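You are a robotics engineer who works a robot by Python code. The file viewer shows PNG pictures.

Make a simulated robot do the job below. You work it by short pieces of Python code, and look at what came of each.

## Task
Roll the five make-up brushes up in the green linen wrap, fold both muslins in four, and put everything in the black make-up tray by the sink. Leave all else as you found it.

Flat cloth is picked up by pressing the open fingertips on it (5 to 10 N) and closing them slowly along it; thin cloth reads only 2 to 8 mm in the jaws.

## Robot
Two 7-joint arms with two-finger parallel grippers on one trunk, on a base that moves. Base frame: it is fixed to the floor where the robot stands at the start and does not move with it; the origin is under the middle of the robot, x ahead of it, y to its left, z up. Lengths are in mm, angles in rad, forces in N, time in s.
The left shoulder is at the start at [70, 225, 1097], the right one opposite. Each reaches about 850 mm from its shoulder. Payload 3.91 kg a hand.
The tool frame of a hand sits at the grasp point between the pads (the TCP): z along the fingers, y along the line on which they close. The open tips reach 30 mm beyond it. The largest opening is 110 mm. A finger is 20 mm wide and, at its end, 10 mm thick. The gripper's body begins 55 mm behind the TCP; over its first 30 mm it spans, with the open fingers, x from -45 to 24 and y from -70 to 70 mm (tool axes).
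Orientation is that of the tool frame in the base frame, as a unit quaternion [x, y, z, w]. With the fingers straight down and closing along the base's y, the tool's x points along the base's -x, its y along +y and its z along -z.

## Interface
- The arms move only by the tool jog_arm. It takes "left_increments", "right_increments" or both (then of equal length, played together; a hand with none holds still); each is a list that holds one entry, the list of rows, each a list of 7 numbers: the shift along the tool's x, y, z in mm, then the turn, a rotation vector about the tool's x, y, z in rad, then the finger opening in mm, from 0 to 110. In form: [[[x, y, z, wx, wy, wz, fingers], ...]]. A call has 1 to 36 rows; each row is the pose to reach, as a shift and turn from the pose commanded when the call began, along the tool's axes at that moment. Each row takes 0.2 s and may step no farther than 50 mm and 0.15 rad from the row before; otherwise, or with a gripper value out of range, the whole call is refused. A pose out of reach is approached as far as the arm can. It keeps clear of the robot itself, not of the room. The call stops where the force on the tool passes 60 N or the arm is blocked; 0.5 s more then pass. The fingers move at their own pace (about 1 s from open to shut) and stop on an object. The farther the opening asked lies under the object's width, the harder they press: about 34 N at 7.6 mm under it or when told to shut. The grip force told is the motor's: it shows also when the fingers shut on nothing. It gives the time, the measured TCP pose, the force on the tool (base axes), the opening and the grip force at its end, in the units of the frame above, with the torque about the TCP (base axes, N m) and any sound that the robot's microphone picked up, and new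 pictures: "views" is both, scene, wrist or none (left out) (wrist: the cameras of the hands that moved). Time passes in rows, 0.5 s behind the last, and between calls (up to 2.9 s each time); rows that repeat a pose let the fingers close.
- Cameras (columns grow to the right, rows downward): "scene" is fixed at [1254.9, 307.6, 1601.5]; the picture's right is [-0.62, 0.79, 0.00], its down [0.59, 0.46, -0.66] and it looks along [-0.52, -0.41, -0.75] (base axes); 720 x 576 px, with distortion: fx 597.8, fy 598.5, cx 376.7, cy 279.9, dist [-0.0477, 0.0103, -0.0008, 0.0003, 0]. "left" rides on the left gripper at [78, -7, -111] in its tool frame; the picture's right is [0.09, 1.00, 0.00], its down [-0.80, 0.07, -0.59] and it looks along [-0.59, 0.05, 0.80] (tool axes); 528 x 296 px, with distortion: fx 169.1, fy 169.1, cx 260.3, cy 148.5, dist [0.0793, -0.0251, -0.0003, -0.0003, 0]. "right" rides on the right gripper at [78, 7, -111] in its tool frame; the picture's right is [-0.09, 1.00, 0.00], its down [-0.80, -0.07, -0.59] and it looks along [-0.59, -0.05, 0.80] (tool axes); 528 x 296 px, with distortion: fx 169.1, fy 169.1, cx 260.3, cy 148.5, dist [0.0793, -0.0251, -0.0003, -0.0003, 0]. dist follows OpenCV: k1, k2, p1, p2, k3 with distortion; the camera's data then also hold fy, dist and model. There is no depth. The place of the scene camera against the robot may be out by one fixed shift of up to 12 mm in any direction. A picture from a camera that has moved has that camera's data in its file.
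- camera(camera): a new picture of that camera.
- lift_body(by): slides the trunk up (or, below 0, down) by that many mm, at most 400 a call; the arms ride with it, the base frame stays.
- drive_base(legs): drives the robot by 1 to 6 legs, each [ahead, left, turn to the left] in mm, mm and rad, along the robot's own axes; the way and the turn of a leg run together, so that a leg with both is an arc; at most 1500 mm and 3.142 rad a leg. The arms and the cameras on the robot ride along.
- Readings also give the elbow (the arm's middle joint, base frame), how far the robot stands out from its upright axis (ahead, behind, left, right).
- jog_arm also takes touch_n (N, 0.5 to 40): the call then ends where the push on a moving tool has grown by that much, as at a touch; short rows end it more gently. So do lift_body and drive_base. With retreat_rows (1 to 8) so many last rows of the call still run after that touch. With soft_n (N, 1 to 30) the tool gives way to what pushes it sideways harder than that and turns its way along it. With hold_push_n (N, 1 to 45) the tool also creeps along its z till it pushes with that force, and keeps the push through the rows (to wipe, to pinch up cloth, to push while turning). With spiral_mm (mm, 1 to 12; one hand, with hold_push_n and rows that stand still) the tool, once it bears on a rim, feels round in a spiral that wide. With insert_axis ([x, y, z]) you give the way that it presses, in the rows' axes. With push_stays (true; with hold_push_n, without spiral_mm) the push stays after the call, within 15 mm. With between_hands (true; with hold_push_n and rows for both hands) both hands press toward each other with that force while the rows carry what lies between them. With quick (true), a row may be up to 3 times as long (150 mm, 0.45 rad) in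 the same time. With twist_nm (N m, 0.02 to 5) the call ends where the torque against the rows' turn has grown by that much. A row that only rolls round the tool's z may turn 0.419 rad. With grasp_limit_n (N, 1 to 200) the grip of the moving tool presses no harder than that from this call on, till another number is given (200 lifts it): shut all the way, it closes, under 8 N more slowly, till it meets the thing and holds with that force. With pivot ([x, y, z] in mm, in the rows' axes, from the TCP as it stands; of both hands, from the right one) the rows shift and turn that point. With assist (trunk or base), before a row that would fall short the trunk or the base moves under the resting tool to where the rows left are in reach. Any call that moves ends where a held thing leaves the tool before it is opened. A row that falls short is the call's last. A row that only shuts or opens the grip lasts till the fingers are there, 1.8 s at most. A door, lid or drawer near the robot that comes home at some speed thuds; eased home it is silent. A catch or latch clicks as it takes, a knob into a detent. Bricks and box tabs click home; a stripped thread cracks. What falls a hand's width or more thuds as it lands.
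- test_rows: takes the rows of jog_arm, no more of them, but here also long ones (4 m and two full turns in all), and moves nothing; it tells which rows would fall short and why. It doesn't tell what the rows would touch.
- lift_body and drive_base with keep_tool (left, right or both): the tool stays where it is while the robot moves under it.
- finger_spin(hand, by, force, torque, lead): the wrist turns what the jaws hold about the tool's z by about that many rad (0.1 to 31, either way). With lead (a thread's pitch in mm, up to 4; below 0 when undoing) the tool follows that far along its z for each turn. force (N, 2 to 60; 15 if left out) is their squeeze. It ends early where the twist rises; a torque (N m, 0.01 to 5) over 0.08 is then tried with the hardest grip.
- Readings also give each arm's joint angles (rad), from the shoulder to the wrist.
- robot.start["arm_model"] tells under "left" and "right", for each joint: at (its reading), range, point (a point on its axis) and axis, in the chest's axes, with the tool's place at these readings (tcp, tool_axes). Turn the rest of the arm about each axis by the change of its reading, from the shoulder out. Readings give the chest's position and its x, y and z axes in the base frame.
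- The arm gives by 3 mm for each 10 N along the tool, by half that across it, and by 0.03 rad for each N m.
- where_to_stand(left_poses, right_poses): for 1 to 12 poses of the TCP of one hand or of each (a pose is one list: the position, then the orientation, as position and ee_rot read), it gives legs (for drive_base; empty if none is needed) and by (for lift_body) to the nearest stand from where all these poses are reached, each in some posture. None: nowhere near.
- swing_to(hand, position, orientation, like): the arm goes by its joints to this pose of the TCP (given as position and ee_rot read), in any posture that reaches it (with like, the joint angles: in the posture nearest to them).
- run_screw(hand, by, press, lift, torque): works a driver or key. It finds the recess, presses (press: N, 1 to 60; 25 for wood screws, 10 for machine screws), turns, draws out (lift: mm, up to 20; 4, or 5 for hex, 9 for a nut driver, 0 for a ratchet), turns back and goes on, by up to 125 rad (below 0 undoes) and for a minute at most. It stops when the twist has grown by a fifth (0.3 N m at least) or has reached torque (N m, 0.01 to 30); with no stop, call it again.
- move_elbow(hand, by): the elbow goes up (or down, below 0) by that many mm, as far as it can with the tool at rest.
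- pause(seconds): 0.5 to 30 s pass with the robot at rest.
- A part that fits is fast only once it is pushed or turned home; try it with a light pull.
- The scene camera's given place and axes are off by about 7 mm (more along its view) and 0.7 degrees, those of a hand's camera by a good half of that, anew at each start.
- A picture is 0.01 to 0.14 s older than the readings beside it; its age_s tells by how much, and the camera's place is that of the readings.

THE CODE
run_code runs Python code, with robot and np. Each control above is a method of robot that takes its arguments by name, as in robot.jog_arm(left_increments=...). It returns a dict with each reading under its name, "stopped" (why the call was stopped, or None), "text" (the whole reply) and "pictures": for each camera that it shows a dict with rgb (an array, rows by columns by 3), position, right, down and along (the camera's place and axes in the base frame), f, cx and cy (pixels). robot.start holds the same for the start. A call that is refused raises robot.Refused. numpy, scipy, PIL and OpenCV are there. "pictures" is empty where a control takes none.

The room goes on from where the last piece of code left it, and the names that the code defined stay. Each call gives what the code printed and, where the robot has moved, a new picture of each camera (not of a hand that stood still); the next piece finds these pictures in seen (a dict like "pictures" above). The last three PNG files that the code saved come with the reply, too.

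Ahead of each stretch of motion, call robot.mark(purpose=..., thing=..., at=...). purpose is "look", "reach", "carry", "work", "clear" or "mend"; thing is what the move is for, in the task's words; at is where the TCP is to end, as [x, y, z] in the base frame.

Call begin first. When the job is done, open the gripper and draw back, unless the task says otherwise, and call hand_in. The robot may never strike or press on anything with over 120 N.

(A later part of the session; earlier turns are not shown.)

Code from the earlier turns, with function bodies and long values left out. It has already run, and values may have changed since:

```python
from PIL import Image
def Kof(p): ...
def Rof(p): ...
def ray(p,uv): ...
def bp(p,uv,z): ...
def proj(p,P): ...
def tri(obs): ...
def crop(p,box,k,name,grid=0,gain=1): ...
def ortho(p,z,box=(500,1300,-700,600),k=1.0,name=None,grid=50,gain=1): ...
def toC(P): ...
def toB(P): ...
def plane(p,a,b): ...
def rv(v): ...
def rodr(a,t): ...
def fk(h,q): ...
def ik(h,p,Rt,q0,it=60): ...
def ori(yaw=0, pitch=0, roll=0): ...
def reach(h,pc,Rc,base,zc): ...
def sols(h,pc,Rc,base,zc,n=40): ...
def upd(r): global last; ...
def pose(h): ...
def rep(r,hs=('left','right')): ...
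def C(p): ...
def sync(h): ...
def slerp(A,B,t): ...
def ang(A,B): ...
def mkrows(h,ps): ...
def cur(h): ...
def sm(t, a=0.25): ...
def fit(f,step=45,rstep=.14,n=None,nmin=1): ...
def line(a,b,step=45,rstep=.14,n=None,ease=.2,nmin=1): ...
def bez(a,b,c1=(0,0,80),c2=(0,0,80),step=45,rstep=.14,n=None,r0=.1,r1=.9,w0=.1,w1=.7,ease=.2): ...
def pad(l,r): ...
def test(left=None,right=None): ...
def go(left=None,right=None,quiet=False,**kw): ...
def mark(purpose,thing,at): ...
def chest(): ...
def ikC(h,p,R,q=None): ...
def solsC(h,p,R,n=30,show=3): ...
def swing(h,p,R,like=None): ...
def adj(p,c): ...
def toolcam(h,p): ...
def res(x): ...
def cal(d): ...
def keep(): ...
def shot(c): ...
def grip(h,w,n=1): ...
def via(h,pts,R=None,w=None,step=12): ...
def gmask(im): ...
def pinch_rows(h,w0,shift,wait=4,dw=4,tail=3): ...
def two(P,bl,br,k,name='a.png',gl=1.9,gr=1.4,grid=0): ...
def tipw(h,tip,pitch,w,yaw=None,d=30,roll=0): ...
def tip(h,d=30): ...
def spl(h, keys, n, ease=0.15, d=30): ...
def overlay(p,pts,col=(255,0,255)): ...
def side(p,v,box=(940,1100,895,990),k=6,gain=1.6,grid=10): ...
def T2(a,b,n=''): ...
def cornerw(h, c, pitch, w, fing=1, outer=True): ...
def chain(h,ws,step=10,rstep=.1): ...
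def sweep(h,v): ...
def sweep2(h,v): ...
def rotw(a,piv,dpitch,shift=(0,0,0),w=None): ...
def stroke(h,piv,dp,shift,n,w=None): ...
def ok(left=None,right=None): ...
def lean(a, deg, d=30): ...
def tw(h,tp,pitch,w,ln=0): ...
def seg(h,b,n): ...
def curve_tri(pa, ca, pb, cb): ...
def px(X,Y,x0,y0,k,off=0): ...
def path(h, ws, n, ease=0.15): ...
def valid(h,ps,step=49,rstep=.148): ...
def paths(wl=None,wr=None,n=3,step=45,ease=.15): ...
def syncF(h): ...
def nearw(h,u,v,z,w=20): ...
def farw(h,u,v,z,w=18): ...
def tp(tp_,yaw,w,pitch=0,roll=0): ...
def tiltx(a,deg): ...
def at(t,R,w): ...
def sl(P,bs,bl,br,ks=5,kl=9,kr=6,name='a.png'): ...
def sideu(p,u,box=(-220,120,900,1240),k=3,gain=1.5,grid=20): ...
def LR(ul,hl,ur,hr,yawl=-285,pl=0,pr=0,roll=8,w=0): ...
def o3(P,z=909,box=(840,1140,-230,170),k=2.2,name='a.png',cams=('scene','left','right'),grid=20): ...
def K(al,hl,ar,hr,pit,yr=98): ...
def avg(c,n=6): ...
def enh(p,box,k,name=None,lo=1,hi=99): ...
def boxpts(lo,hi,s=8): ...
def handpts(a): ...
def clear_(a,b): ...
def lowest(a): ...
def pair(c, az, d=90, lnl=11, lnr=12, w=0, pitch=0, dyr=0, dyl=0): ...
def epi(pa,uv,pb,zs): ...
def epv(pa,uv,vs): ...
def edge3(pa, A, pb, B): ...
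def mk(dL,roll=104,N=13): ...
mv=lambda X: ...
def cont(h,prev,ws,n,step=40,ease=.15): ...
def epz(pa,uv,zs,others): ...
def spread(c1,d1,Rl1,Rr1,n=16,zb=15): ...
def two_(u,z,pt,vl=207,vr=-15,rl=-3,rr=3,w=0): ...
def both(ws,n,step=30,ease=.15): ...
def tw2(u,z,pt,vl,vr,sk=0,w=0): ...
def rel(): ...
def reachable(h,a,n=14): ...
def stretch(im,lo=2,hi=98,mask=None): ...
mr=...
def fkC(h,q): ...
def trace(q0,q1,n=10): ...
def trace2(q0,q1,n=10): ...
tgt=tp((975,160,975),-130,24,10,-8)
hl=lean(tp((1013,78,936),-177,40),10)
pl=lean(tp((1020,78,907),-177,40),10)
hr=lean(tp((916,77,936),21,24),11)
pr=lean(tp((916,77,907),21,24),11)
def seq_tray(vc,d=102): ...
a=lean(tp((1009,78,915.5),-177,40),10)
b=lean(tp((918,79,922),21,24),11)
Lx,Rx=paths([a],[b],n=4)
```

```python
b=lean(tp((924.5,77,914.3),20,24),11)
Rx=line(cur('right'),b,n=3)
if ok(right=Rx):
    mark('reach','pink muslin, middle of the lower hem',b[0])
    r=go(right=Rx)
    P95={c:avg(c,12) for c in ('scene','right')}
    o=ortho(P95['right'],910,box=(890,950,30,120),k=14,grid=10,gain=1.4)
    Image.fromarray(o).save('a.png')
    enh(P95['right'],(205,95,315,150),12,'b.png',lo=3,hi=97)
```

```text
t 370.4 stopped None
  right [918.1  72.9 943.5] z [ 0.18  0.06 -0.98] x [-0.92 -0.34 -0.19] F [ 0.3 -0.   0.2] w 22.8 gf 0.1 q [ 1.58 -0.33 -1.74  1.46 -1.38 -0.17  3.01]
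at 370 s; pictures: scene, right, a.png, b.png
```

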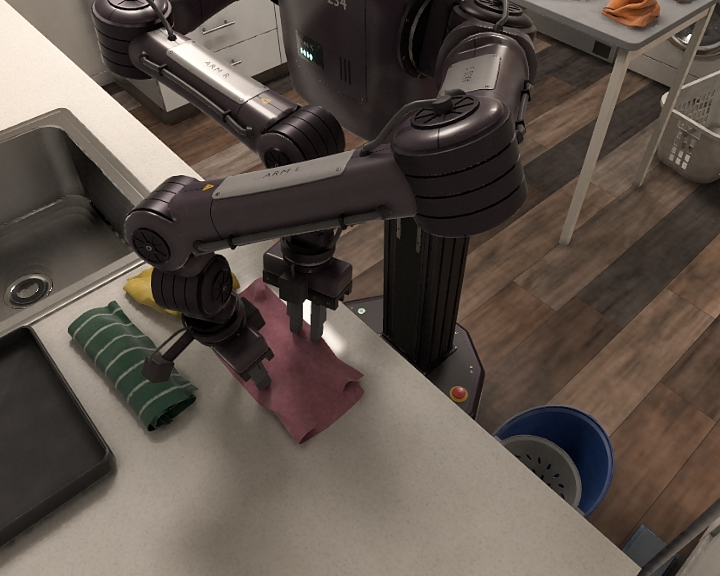

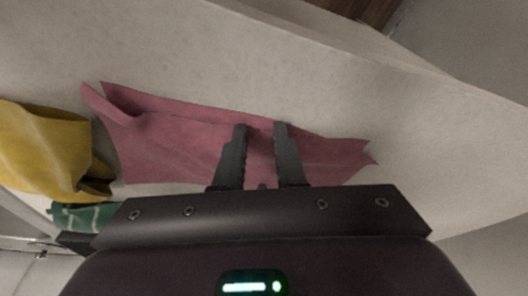

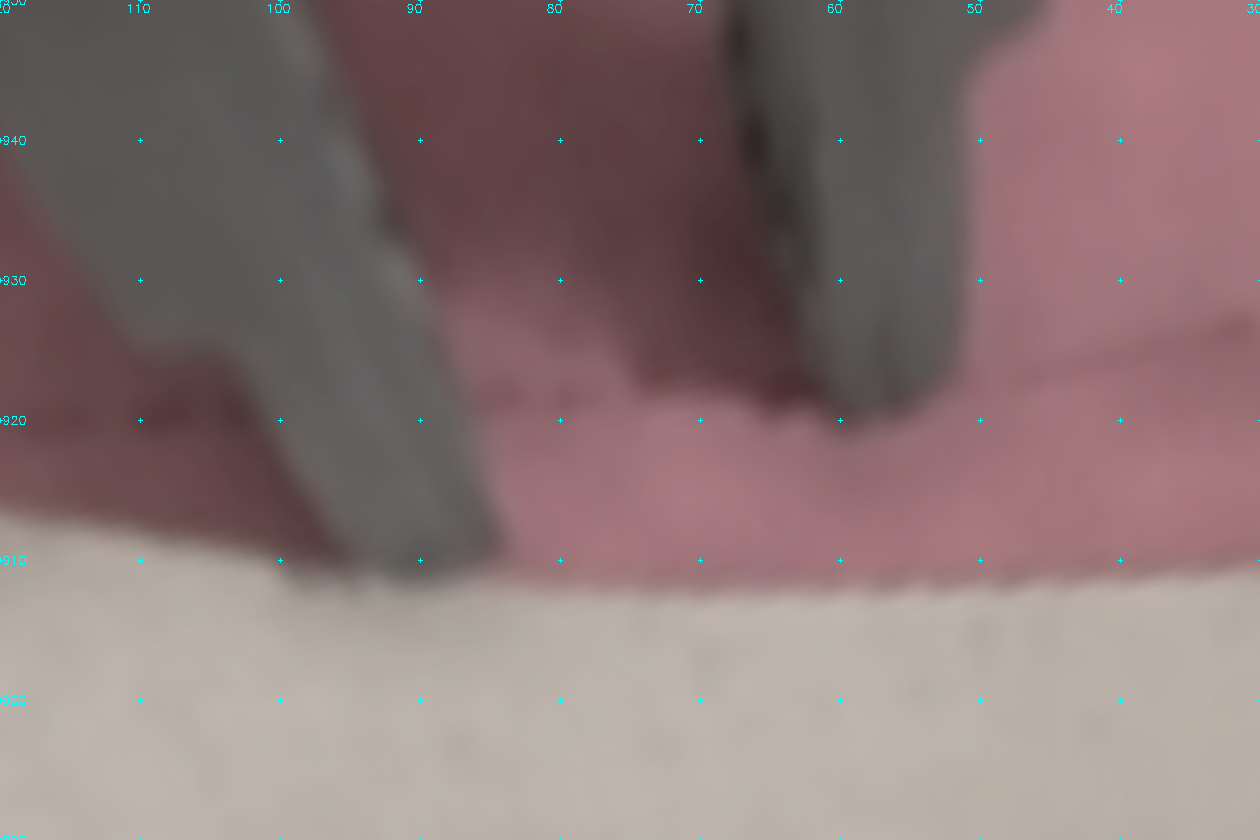

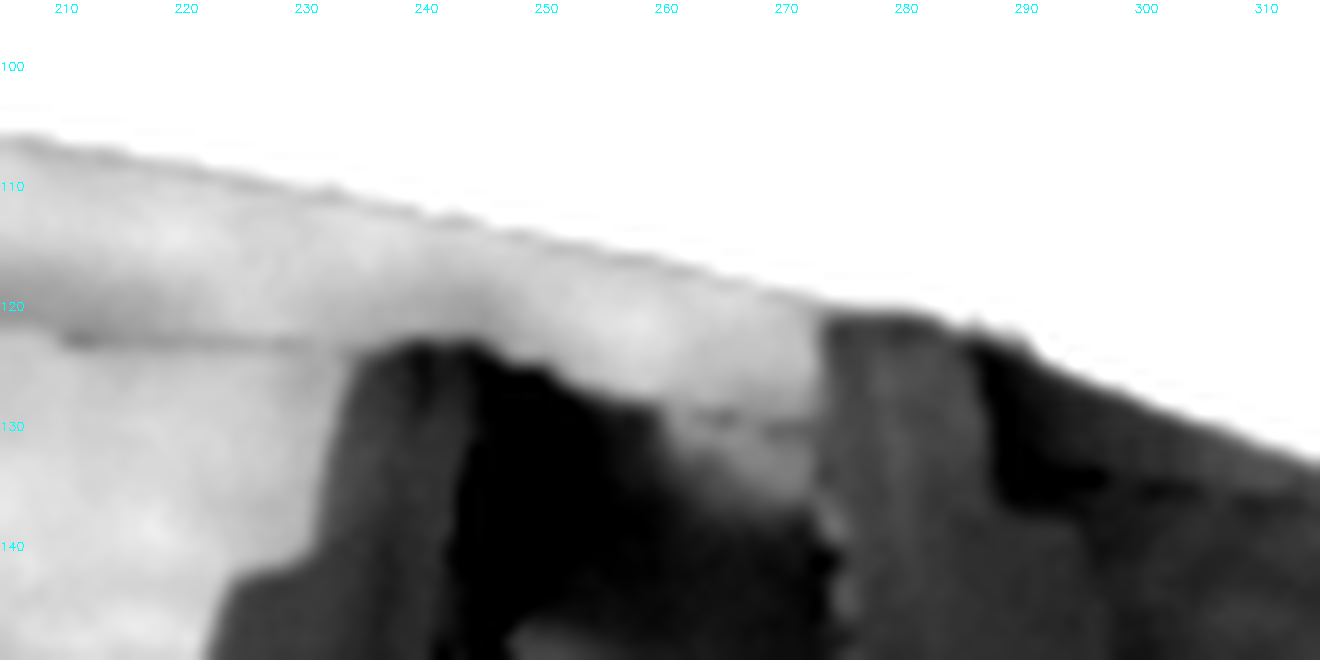

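```python
p0,R0,w0=cur('left');cc=np.array([975,78,0.]);Lx=[]
N=8
for i in range(1,N+1):
    s=sm(i/N,.25);Q=rv([0,0,np.radians(17*s)]);Lx.append((cc+Q@(p0-cc)+np.array([0,5*s,0]),Q@R0,w0))
Rx=path('right',[lean(tp((921,74,921),20,24),11),lean(tp((922,64,920),19,26),11)],N)
print(min(clear_(a,b) for a,b in zip(Lx,Rx)).round())
if ok(Lx,Rx):
    mark('work','pink muslin, square its hem to the right hand',Lx[-1][0])
    r=go(Lx,Rx)
    P96={c:avg(c,10) for c in ('scene','left','right')}
    o3(P96,910,box=(860,1110,-90,250),k=2.3,name='a.png')
    o=ortho(P96['right'],910,box=(890,950,15,105),k=14,grid=10,gain=1.4);Image.fromarray(o).save('b.png')
```

```text
28.0
t 372.4 stopped None
  left [1020.7   97.1  942.6] z [-0.16 -0.06 -0.99] x [ 0.93  0.33 -0.17] F [ 0.3 -2.1  5.7] w 39.8 gf 0.0 q [ 1.81  0.76 -2.06  1.77 -1.26  0.27 -0.25]
  right [916.4  60.  948.8] z [ 0.18  0.06 -0.98] x [-0.93 -0.33 -0.19] F [ 0.1 -0.5 -0.3] w 25.7 gf 0.0 q [ 1.51 -0.29 -1.67  1.5  -1.46 -0.24  3.02]
at 372 s; pictures: scene, right, left, a.png, b.png
```

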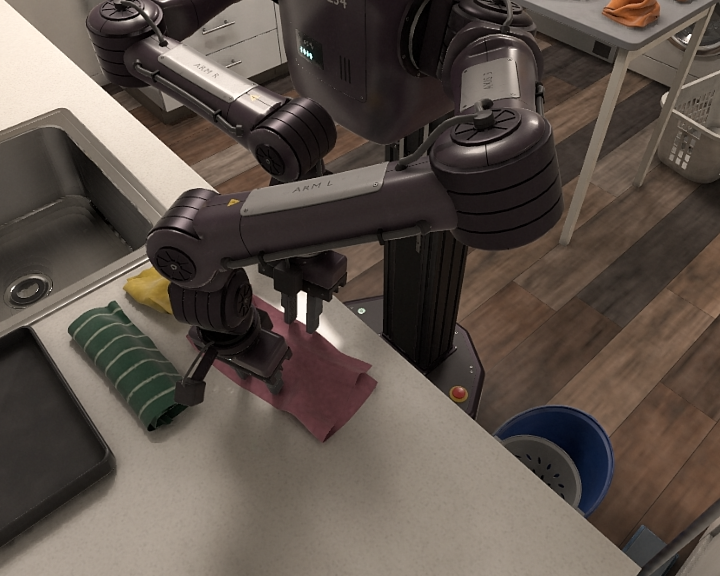

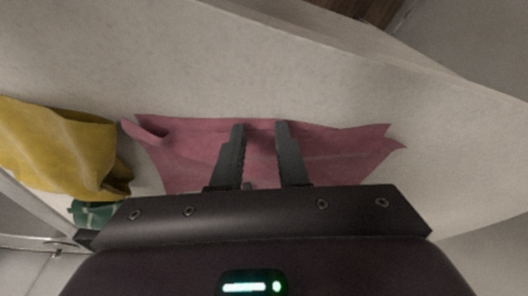

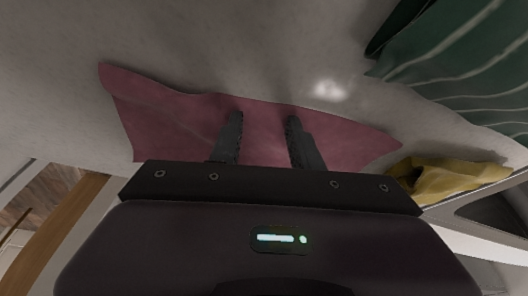

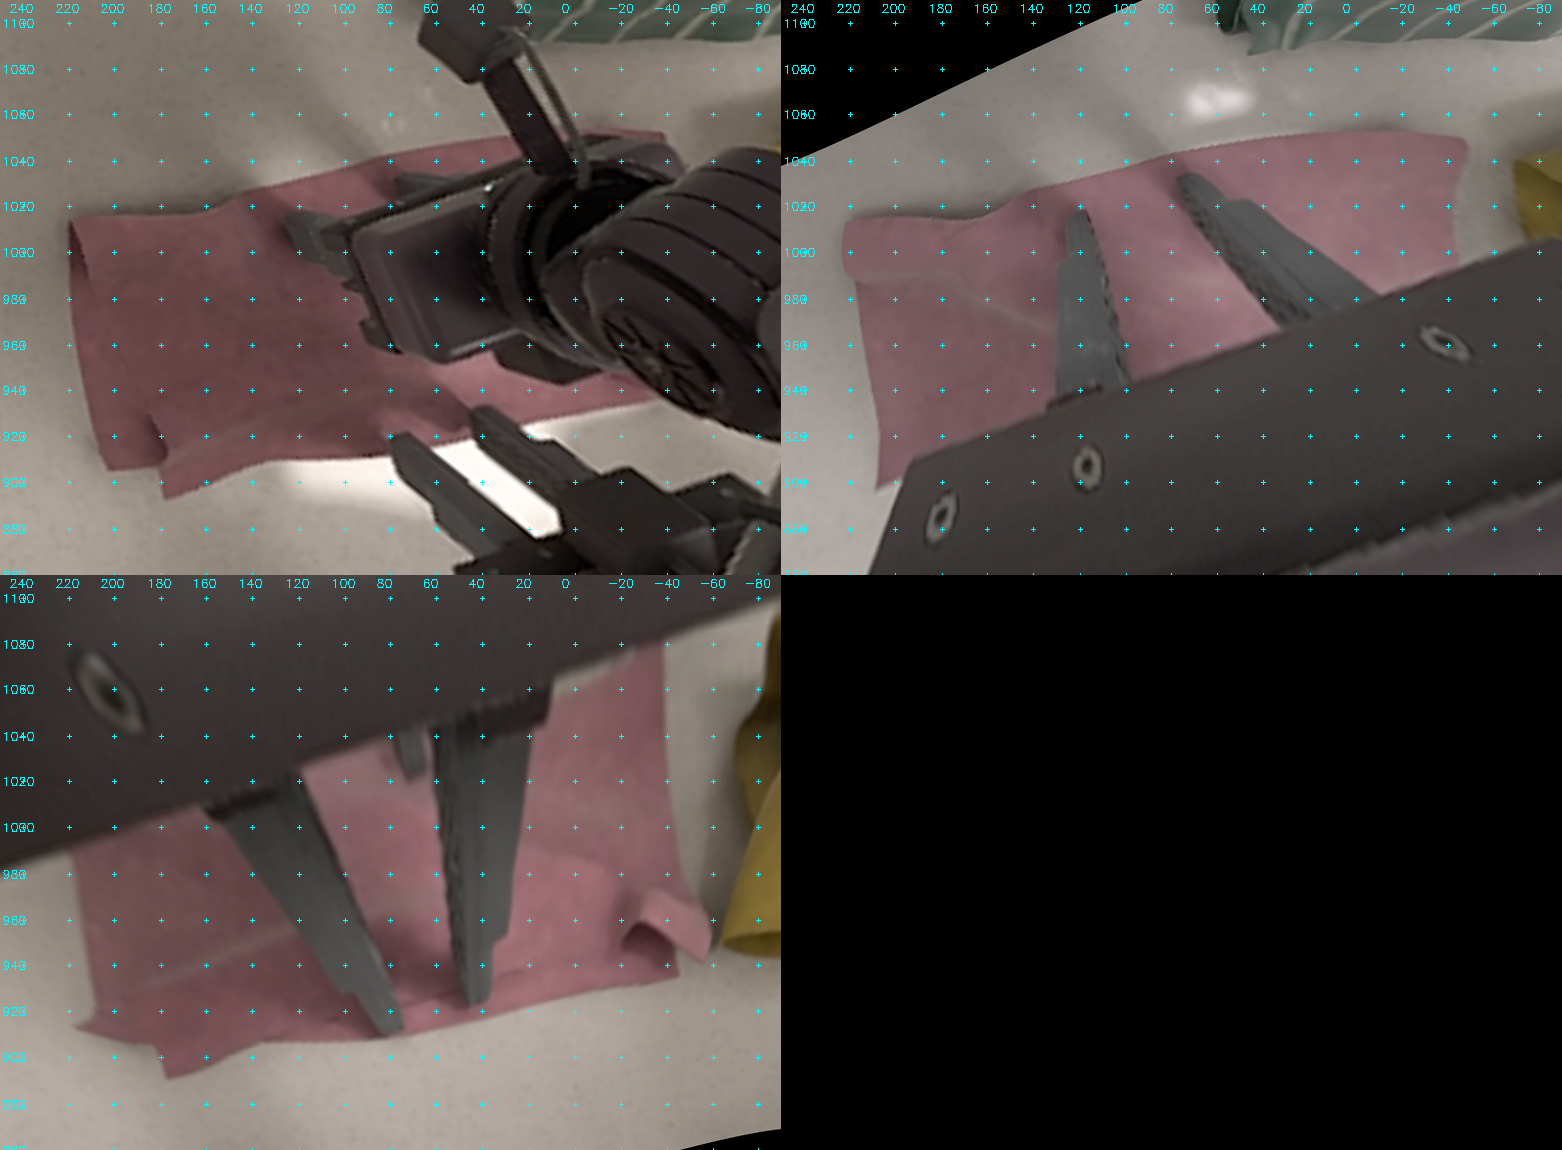

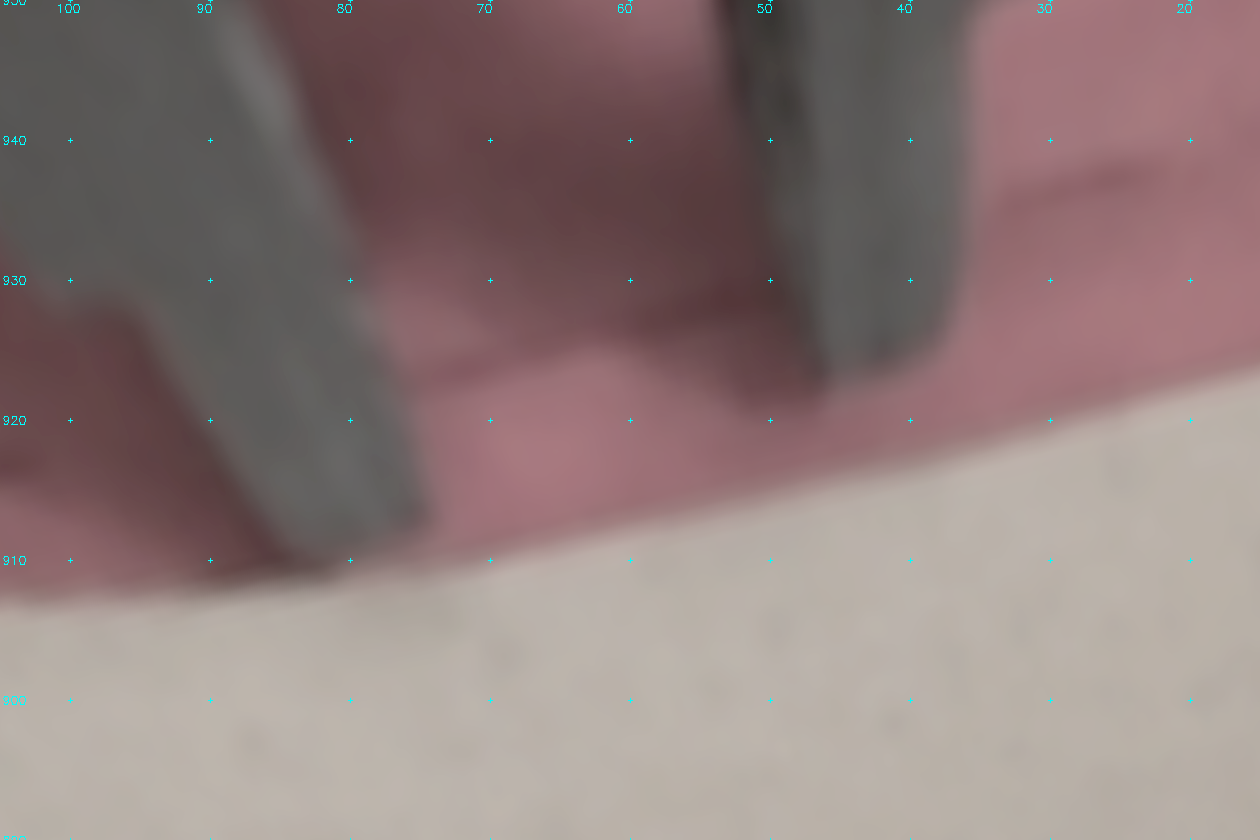

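```python
p0,R0,w0=cur('left');t0=tip('left');print(t0)
Rl=lean(tp((0,0,0),-166,40),10)[1]
Lx=path('left',[at(t0+[0.5,-1.5,6],R0,40),at((1019,87.5,918),Rl,40),at((1019.5,86,914.5),Rl,40)],5)
b=lean(tp((923.6,79.3,914.3),20,26),11)
Rx=path('right',[lean(tp((923.4,76,919),20,26),11),b],5)
if ok(Lx,Rx):
    mark('reach','pink muslin, both ends of its middle line',b[0])
    r=go(Lx,Rx)
    P97={c:avg(c,10) for c in ('left','right')}
    o=ortho(P97['right'],910,box=(890,950,30,120),k=12,grid=10,gain=1.4);Image.fromarray(o).save('b.png')
    o=ortho(P97['left'],911,box=(950,1080,-70,240),k=4,grid=20,gain=1.7);Image.fromarray(o).save('a.png')
```

```text
[1016.34   95.04  911.31]
t 373.7 stopped None
  left [1023.7   87.9  943.6] z [-0.17 -0.04 -0.99] x [ 0.96  0.24 -0.17] F [-1.4  1.   0. ] w 39.9 gf 0.0 q [ 1.82  0.71 -2.07  1.75 -1.27  0.28 -0.32]
  right [917.9  75.1 943.5] z [ 0.18  0.06 -0.98] x [-0.92 -0.34 -0.19] F [-0.1 -2.6  1.1] w 25.7 gf 0.1 q [ 1.59 -0.34 -1.75  1.46 -1.37 -0.16  3.02]
at 374 s; pictures: scene, right, left, b.png, a.png
```

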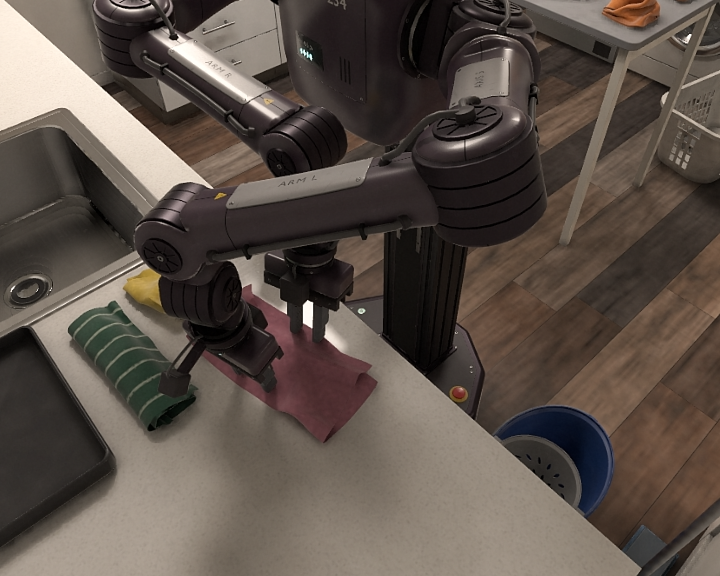

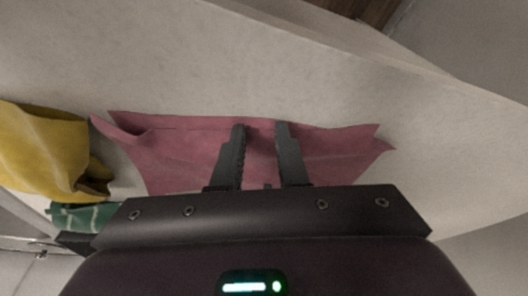

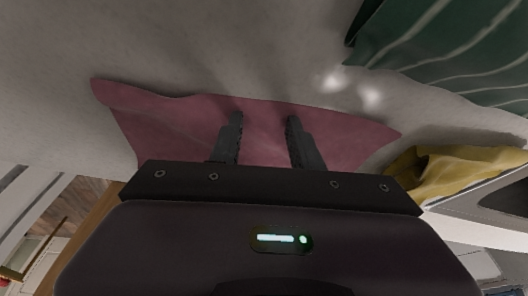

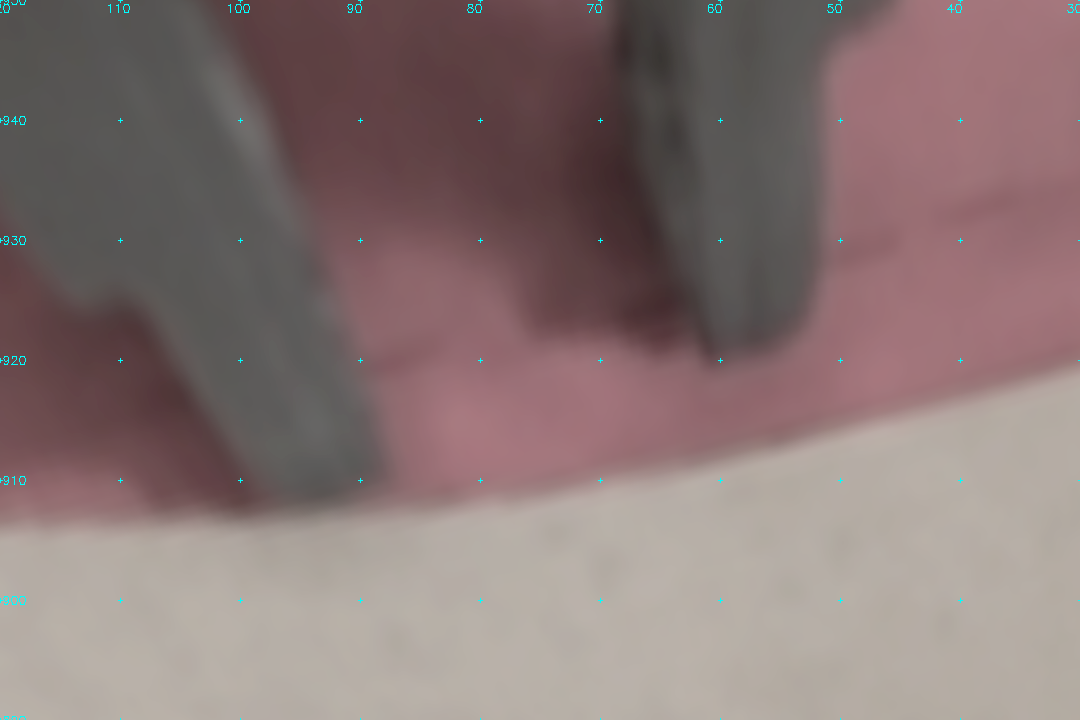

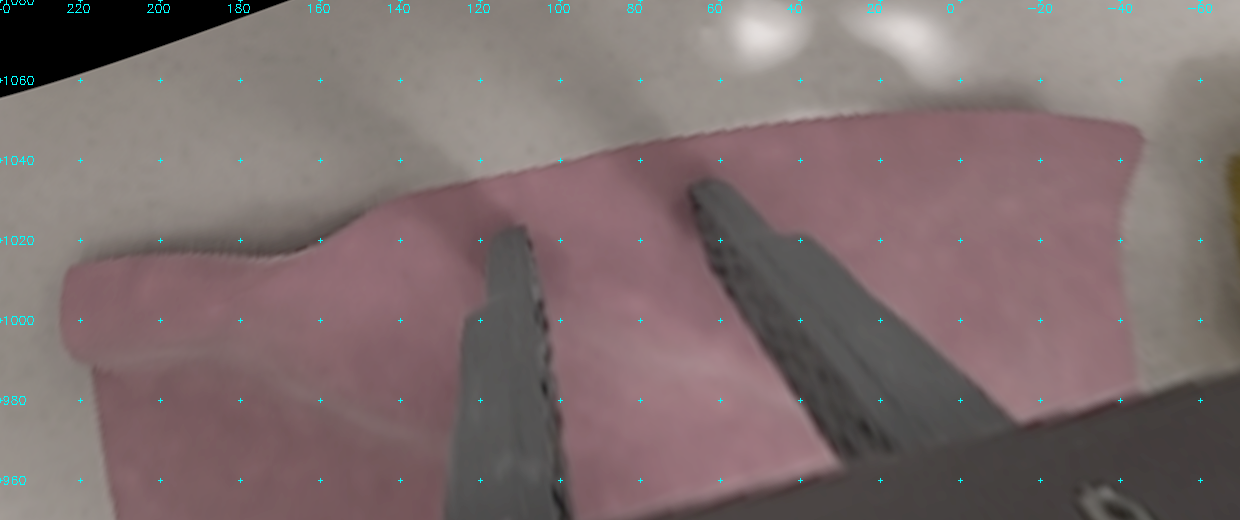

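```python
a=cur('left');b=cur('right')
Lx=[(a[0],a[1],40)]*4+[(a[0],a[1],40*(1-i/9)) for i in range(1,10)]+[(a[0],a[1],0)]*2
Rx=[(b[0],b[1],26)]*4+[(b[0],b[1],26*(1-i/9)) for i in range(1,10)]+[(b[0],b[1],0)]*2
mark('work','pink muslin, pinch its middle line',b[0])
r=go(Lx,Rx,hold_push_n=7,grasp_limit_n=16);syncF('left');syncF('right');print(tip('left'),tip('right'))
P98={c:avg(c,8) for c in ('scene','left','right')}
sl(P98,(170,270,390,450),None,None,ks=4,name='a.png')
sl(P98,None,(190,70,340,170),(190,85,340,185),kl=5,kr=5,name='b.png')
```

```text
t 384.7 stopped None
  left [1023.7   86.7  942.5] z [-0.17 -0.03 -0.99] x [ 0.96  0.23 -0.17] F [-1.4  1.6  5.9] w 0.0 gf 25.2 q [ 1.81  0.71 -2.06  1.75 -1.27  0.28 -0.32]
  right [917.8  75.9 942.6] z [ 0.18  0.06 -0.98] x [-0.92 -0.34 -0.19] F [ 0.4 -1.   6.6] w 0.0 gf 26.6 q [ 1.58 -0.35 -1.75  1.44 -1.37 -0.16  3.01]
[1018.77   85.35  911.21] [923.35  77.93 911.21]
at 385 s; pictures: scene, right, left, a.png, b.png
```

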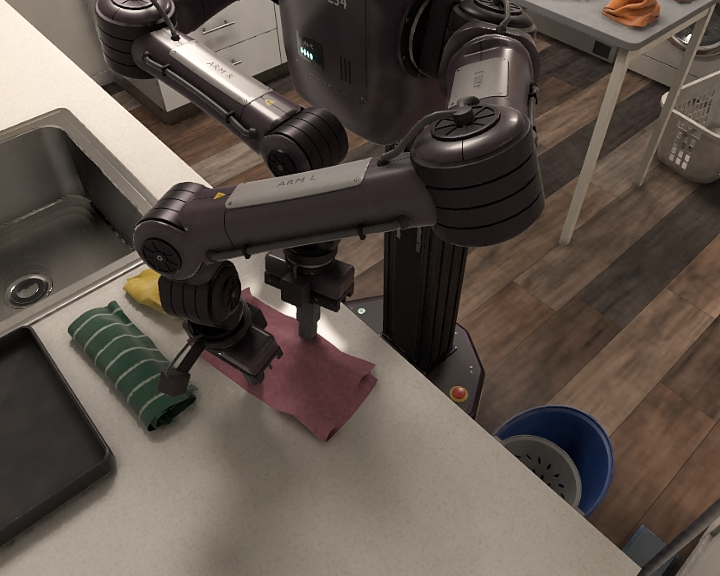

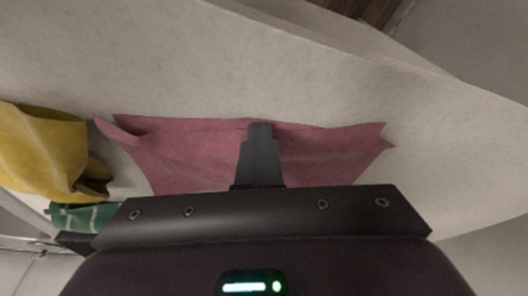

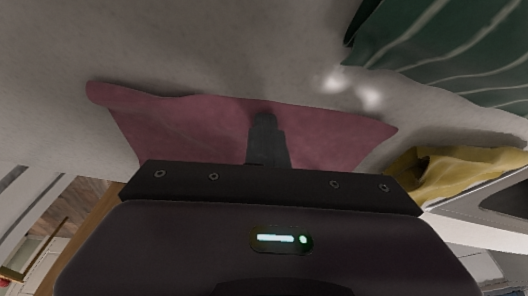

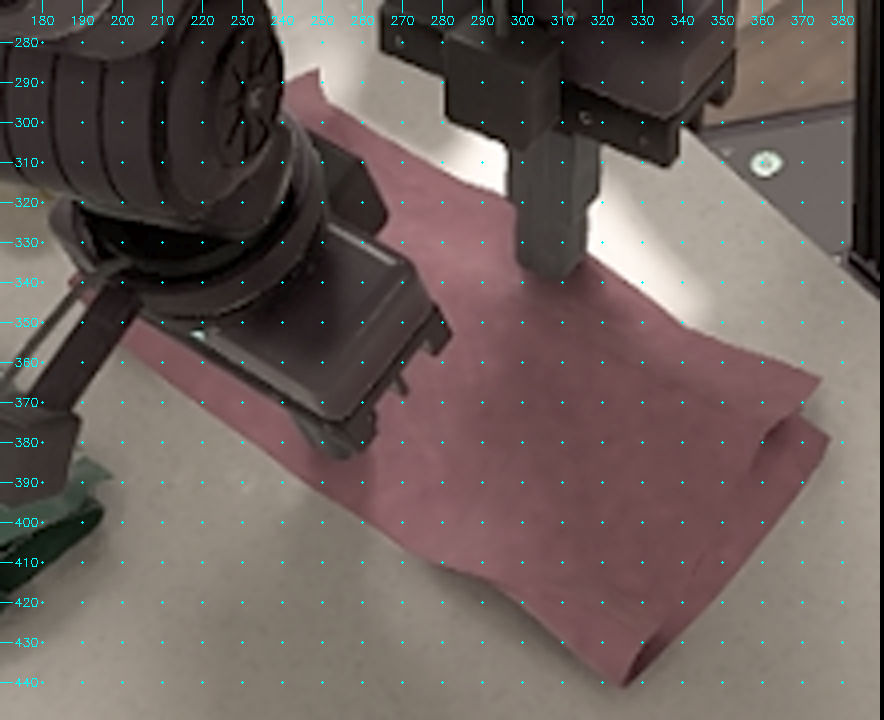

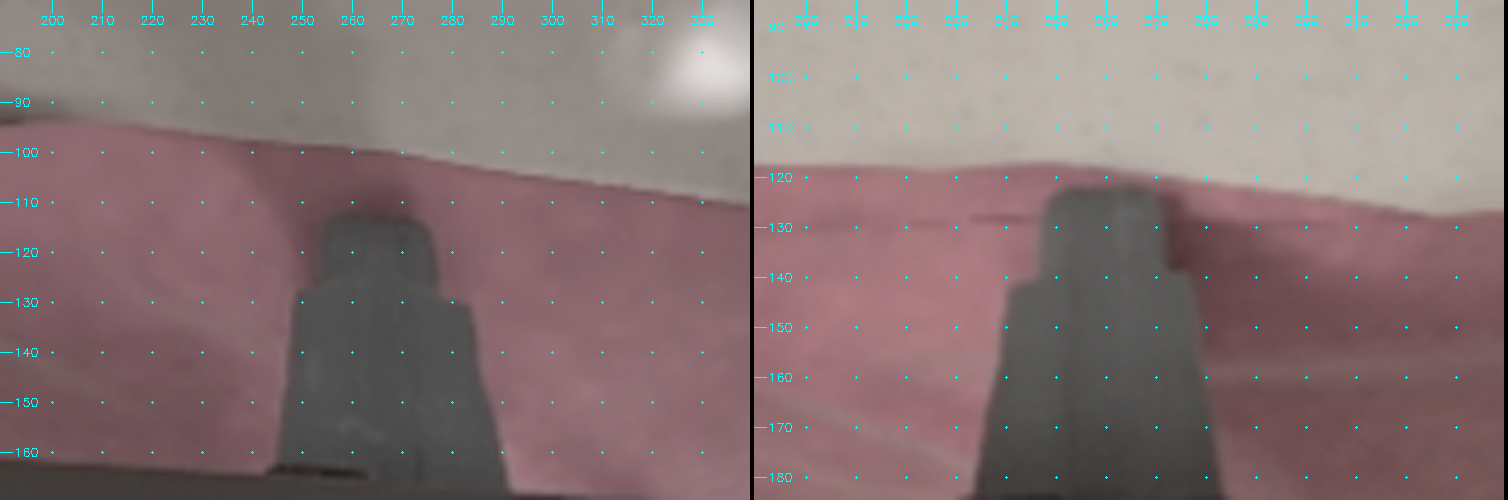

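```python
import linecache
ks=[k for k in linecache.cache if not k.endswith('.py')];print(len(ks),ks[:3],ks[-3:])
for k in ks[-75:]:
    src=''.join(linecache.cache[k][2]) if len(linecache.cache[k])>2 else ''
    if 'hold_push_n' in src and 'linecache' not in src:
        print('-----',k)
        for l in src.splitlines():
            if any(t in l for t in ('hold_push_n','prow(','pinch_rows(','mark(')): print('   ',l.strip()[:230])
```

```text
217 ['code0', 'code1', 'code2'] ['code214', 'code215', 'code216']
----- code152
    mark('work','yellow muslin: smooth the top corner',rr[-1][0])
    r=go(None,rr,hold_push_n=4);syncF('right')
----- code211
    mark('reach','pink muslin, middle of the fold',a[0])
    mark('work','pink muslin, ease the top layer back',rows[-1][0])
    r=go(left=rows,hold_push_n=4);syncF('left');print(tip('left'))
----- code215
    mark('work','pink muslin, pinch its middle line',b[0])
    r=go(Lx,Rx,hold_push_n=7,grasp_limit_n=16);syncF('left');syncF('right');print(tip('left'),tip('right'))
at 385 s; pictures: none, as the robot has not moved
```

```python
Rl=lean(tp((0,0,0),-168,40),8)[1];t0=tip('left');tr=tip('right');Rr=cur('right')[1]
Lx=[at(t0+[0,0,5],slerp(cur('left')[1],Rl,.3),0),at((1020,87,921),slerp(cur('left')[1],Rl,.7),24),at((1021,89,922),Rl,50),at((1022,90,921),Rl,70),at((1022,90,917.5),Rl,70),at((1022,90,914.5),Rl,70)]
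Rb=lean(tp((0,0,0),22,0),11)[1]
Rx=[at(tr+[0,0,5],Rr,0),at(tr+[-1,0,12],Rb,14),at(tr+[-2,0,20],Rb,28),at(tr+[-3,0,27],Rb,40),at(tr+[-3,0,31],Rb,44),at(tr+[-3,0,32],Rb,44)]
print(min(clear_(a,b) for a,b in zip(Lx,Rx)).round())
if ok(Lx,Rx):
    mark('mend','pink muslin, pinch its middle line again',Lx[-1][0])
    r=go(Lx,Rx)
    y=pose('left')[1][:,1];print('y',y.round(4))
    a=cur('left');n=8
    rows=[a]*4+[(a[0]+np.array([0.01*(i%2),0,0]),a[1],70-(70-14)*i/n) for i in range(1,n+1)]
    r=go(left=rows,hold_push_n=10,grasp_limit_n=20);syncF('left')
    P99={c:avg(c,6) for c in ('scene','left','right')}
    sl(P99,(170,270,390,450),None,None,ks=4,name='a.png')
    sl(P99,None,(170,60,360,170),(150,70,370,190),kl=4,kr=4,name='b.png')
```

```text
29.0
t 386.3 stopped None
  left [1025.2   92.5  942.9] z [-0.14 -0.03 -0.99] x [ 0.97  0.21 -0.14] F [-0.9 -0.3  0.3] w 69.9 gf 0.1 q [ 1.82  0.74 -2.06  1.77 -1.27  0.25 -0.35]
  right [915.5  75.  972. ] z [ 0.17  0.08 -0.98] x [-0.91 -0.37 -0.19] F [ 1.4 -1.4  0.6] w 44.5 gf 0.0 q [ 1.67 -0.32 -1.7   1.51 -1.39 -0.09  3.01]
y [ 0.21 -0.98  0.  ]
t 391.1 stopped None
  left [1024.6   91.3  942.3] z [-0.13 -0.03 -0.99] x [ 0.97  0.2  -0.13] F [-1.1  3.  10.9] w 14.2 gf 2.9 q [ 1.82  0.74 -2.06  1.78 -1.27  0.24 -0.35]
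at 391 s; pictures: scene, right, left, a.png, b.png
```

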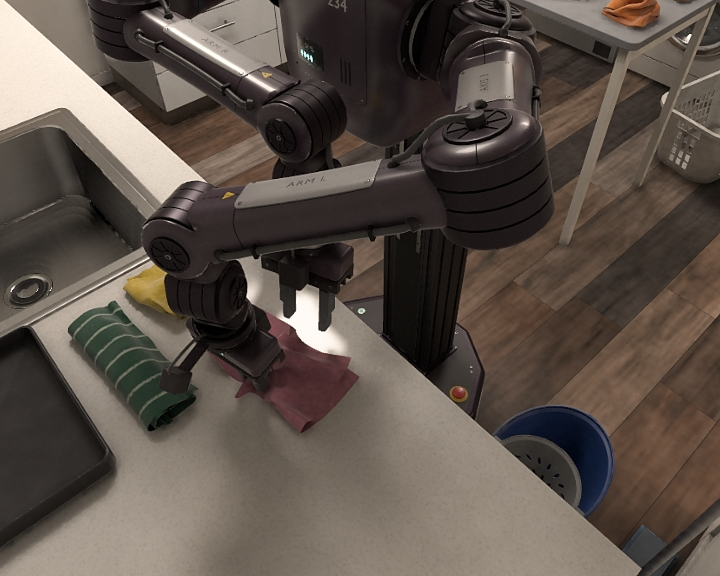

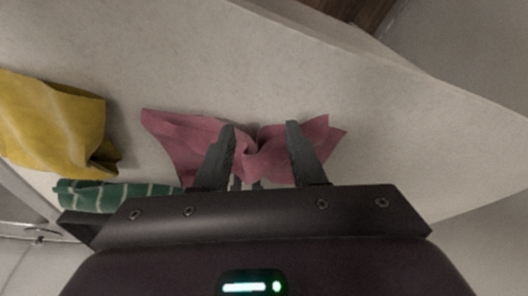

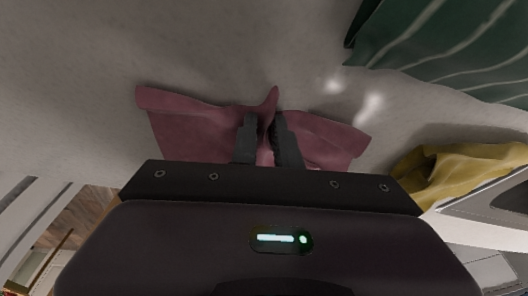

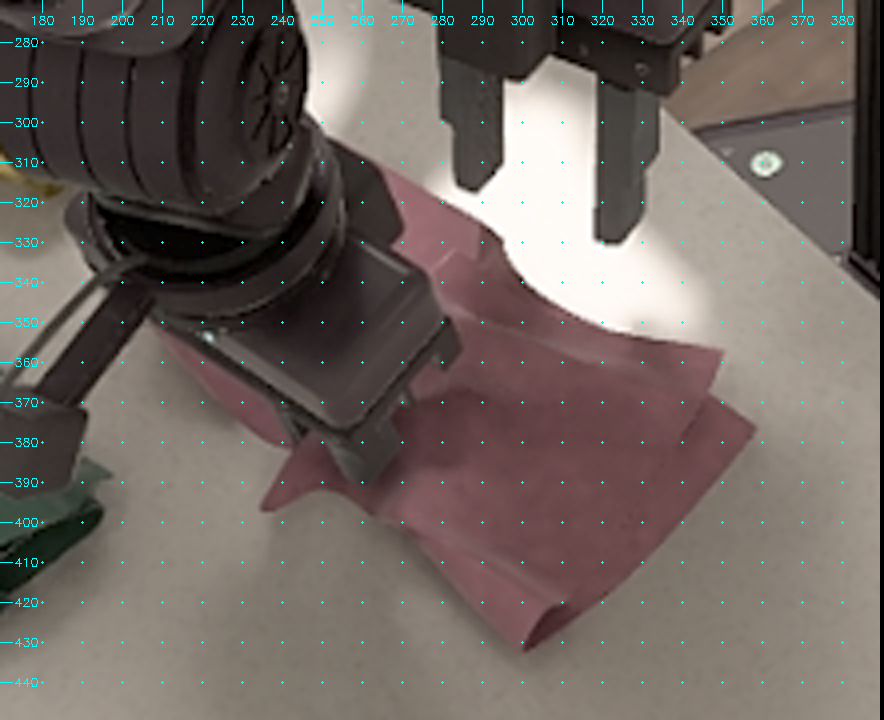

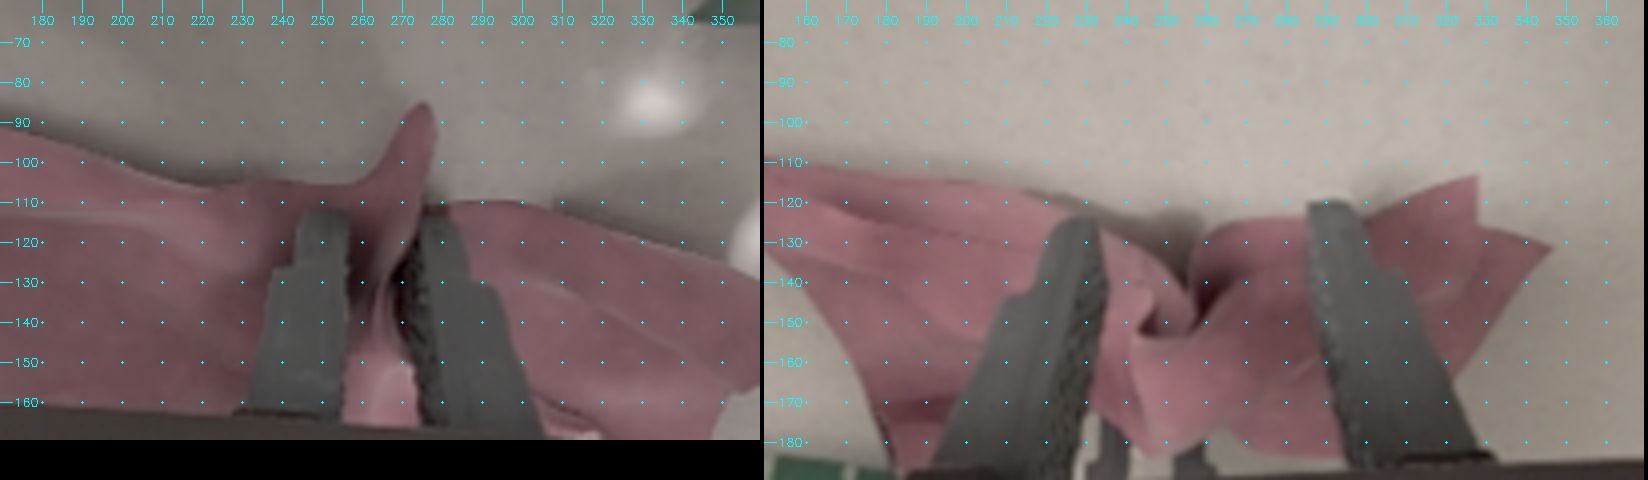

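```python
S=avg('scene',12);Rc=avg('right',12);P99['scene']=S;P99['right']=Rc
a=enh(S,(255,300,335,380),10,lo=2,hi=98);b=enh(Rc,(215,108,295,188),10,lo=2,hi=98)
Image.fromarray(np.hstack([a,b])).save('a.png')
o3(P99,910,box=(880,1080,-40,210),k=3.1,name='b.png',cams=('scene','right'))
```

```text
at 391 s; pictures: a.png, b.png
```

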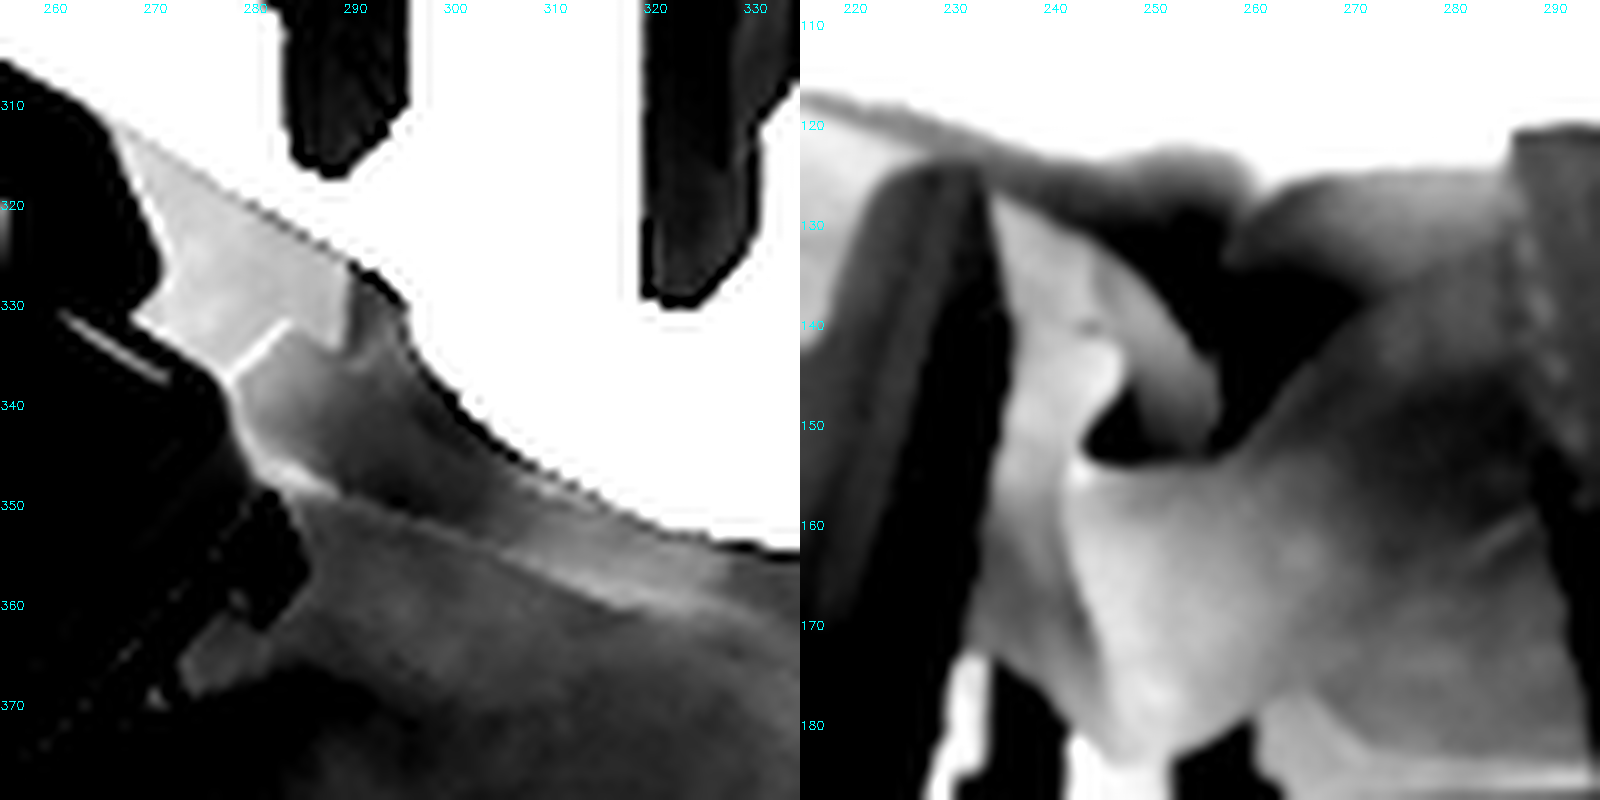

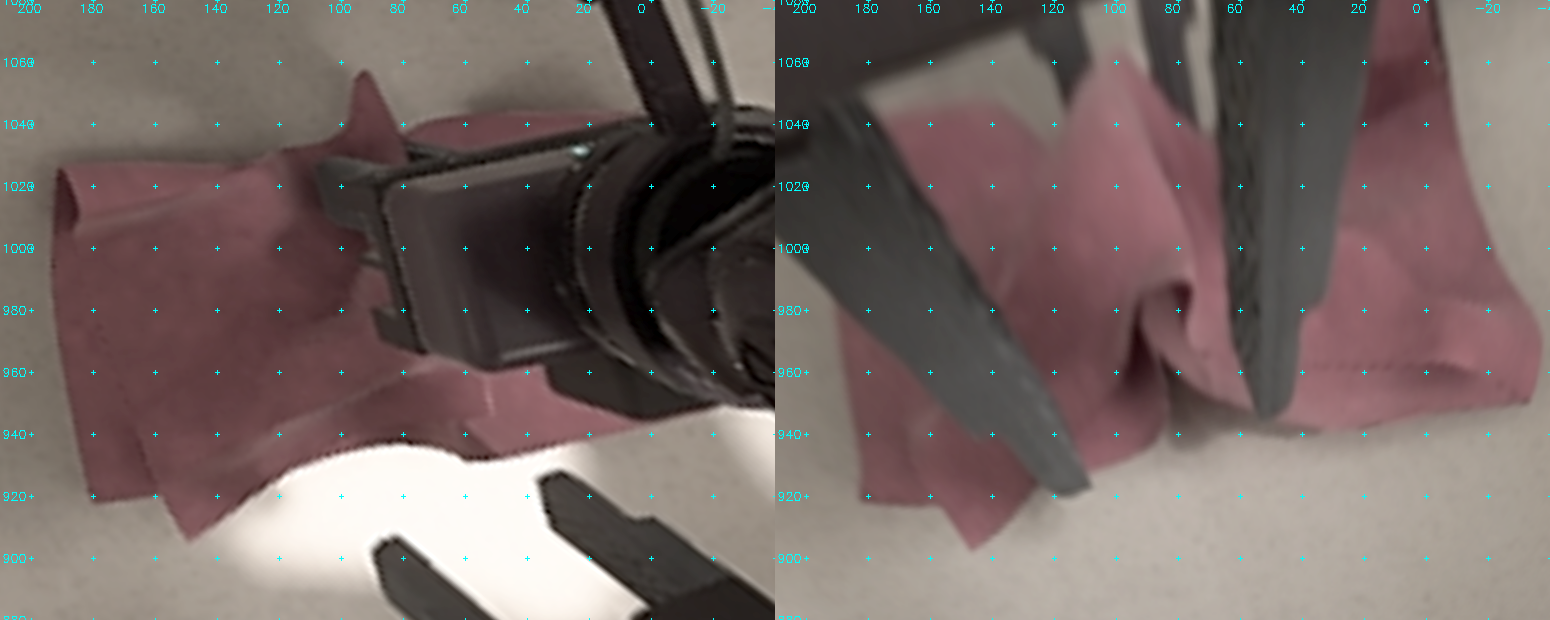

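```python
def epi(uv,zs=(912,920,928,936,944)):
    out=[]
    for z in zs:
        X=np.array(bp(Rc,uv,z)).reshape(-1)[:3];out.append((X.round().tolist(),np.round(proj(S,X)[0]).tolist()))
    return out
for nm,uv in (('lower crest',(256,149)),('lower left foot',(258,132)),('top crest',(243,153)),('top crest L',(256,153)),('top right foot',(246,143)),('lower right',(243,131))):
    print(nm);[print('   ',e) for e in epi(uv)]
```

```text
lower crest
    ([974.0, 89.0, 912.0], [284.0, 359.0])
    ([966.0, 87.0, 920.0], [287.0, 351.0])
    ([957.0, 84.0, 928.0], [290.0, 343.0])
    ([949.0, 82.0, 936.0], [293.0, 335.0])
    ([941.0, 80.0, 944.0], [296.0, 327.0])
lower left foot
    ([946.0, 84.0, 912.0], [297.0, 344.0])
    ([939.0, 81.0, 920.0], [300.0, 337.0])
    ([932.0, 79.0, 928.0], [302.0, 330.0])
    ([925.0, 77.0, 936.0], [304.0, 323.0])
    ([918.0, 75.0, 944.0], [307.0, 316.0])
top crest
    ([986.0, 75.0, 912.0], [270.0, 357.0])
    ([977.0, 74.0, 920.0], [274.0, 350.0])
    ([968.0, 72.0, 928.0], [278.0, 342.0])
    ([959.0, 70.0, 936.0], [282.0, 334.0])
    ([950.0, 69.0, 944.0], [286.0, 326.0])
top crest L
    ([982.0, 92.0, 912.0], [280.0, 363.0])
    ([973.0, 89.0, 920.0], [284.0, 355.0])
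    ([964.0, 86.0, 928.0], [287.0, 346.0])
    ([955.0, 84.0, 936.0], [290.0, 338.0])
    ([946.0, 81.0, 944.0], [294.0, 330.0])
top right foot
    ([967.0, 75.0, 912.0], [281.0, 349.0])
    ([959.0, 73.0, 920.0], [284.0, 342.0])
    ([951.0, 71.0, 928.0], [288.0, 335.0])
    ([943.0, 70.0, 936.0], [291.0, 327.0])
    ([935.0, 68.0, 944.0], [294.0, 320.0])
lower right
    ([949.0, 67.0, 912.0], [288.0, 339.0])
    ([942.0, 66.0, 920.0], [291.0, 332.0])
    ([935.0, 64.0, 928.0], [294.0, 325.0])
    ([928.0, 63.0, 936.0], [296.0, 318.0])
    ([921.0, 62.0, 944.0], [299.0, 312.0])
at 391 s; pictures: none, as the robot has not moved
```

```python
a0=cur('left');print(tip('left'))
def lean_edge(a,deg):
    p,R,w=a;e=p+30*R[:,2]+10*R[:,0];R2=R@rv([0,-np.radians(deg),0]);return (e-30*R2[:,2]-10*R2[:,0],R2,w)
for dl,lr,yw in ((10,18,18),(12,20,20),(14,20,18),(12,22,22),(10,24,24),(16,18,16)):
    a=lean_edge(a0,dl);b=lean(tp((962,74,917.5),yw,50),lr);h=lean(tp((948,73,945),yw+2,50),lr-3)
    Lx,Rx=paths([a],[h,b],n=7)
    print(dl,lr,yw,min(clear_(x,y) for x,y in zip(Lx,Rx)).round(),ok(Lx,Rx))
```

```text
[1020.72   89.93  909.33]
10 18 18 22.0 True
12 20 20 28.0 True
14 20 18 32.0 True
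12 22 22 30.0 True
10 24 24 30.0 True
16 18 16 33.0 True
at 391 s; pictures: scene
```

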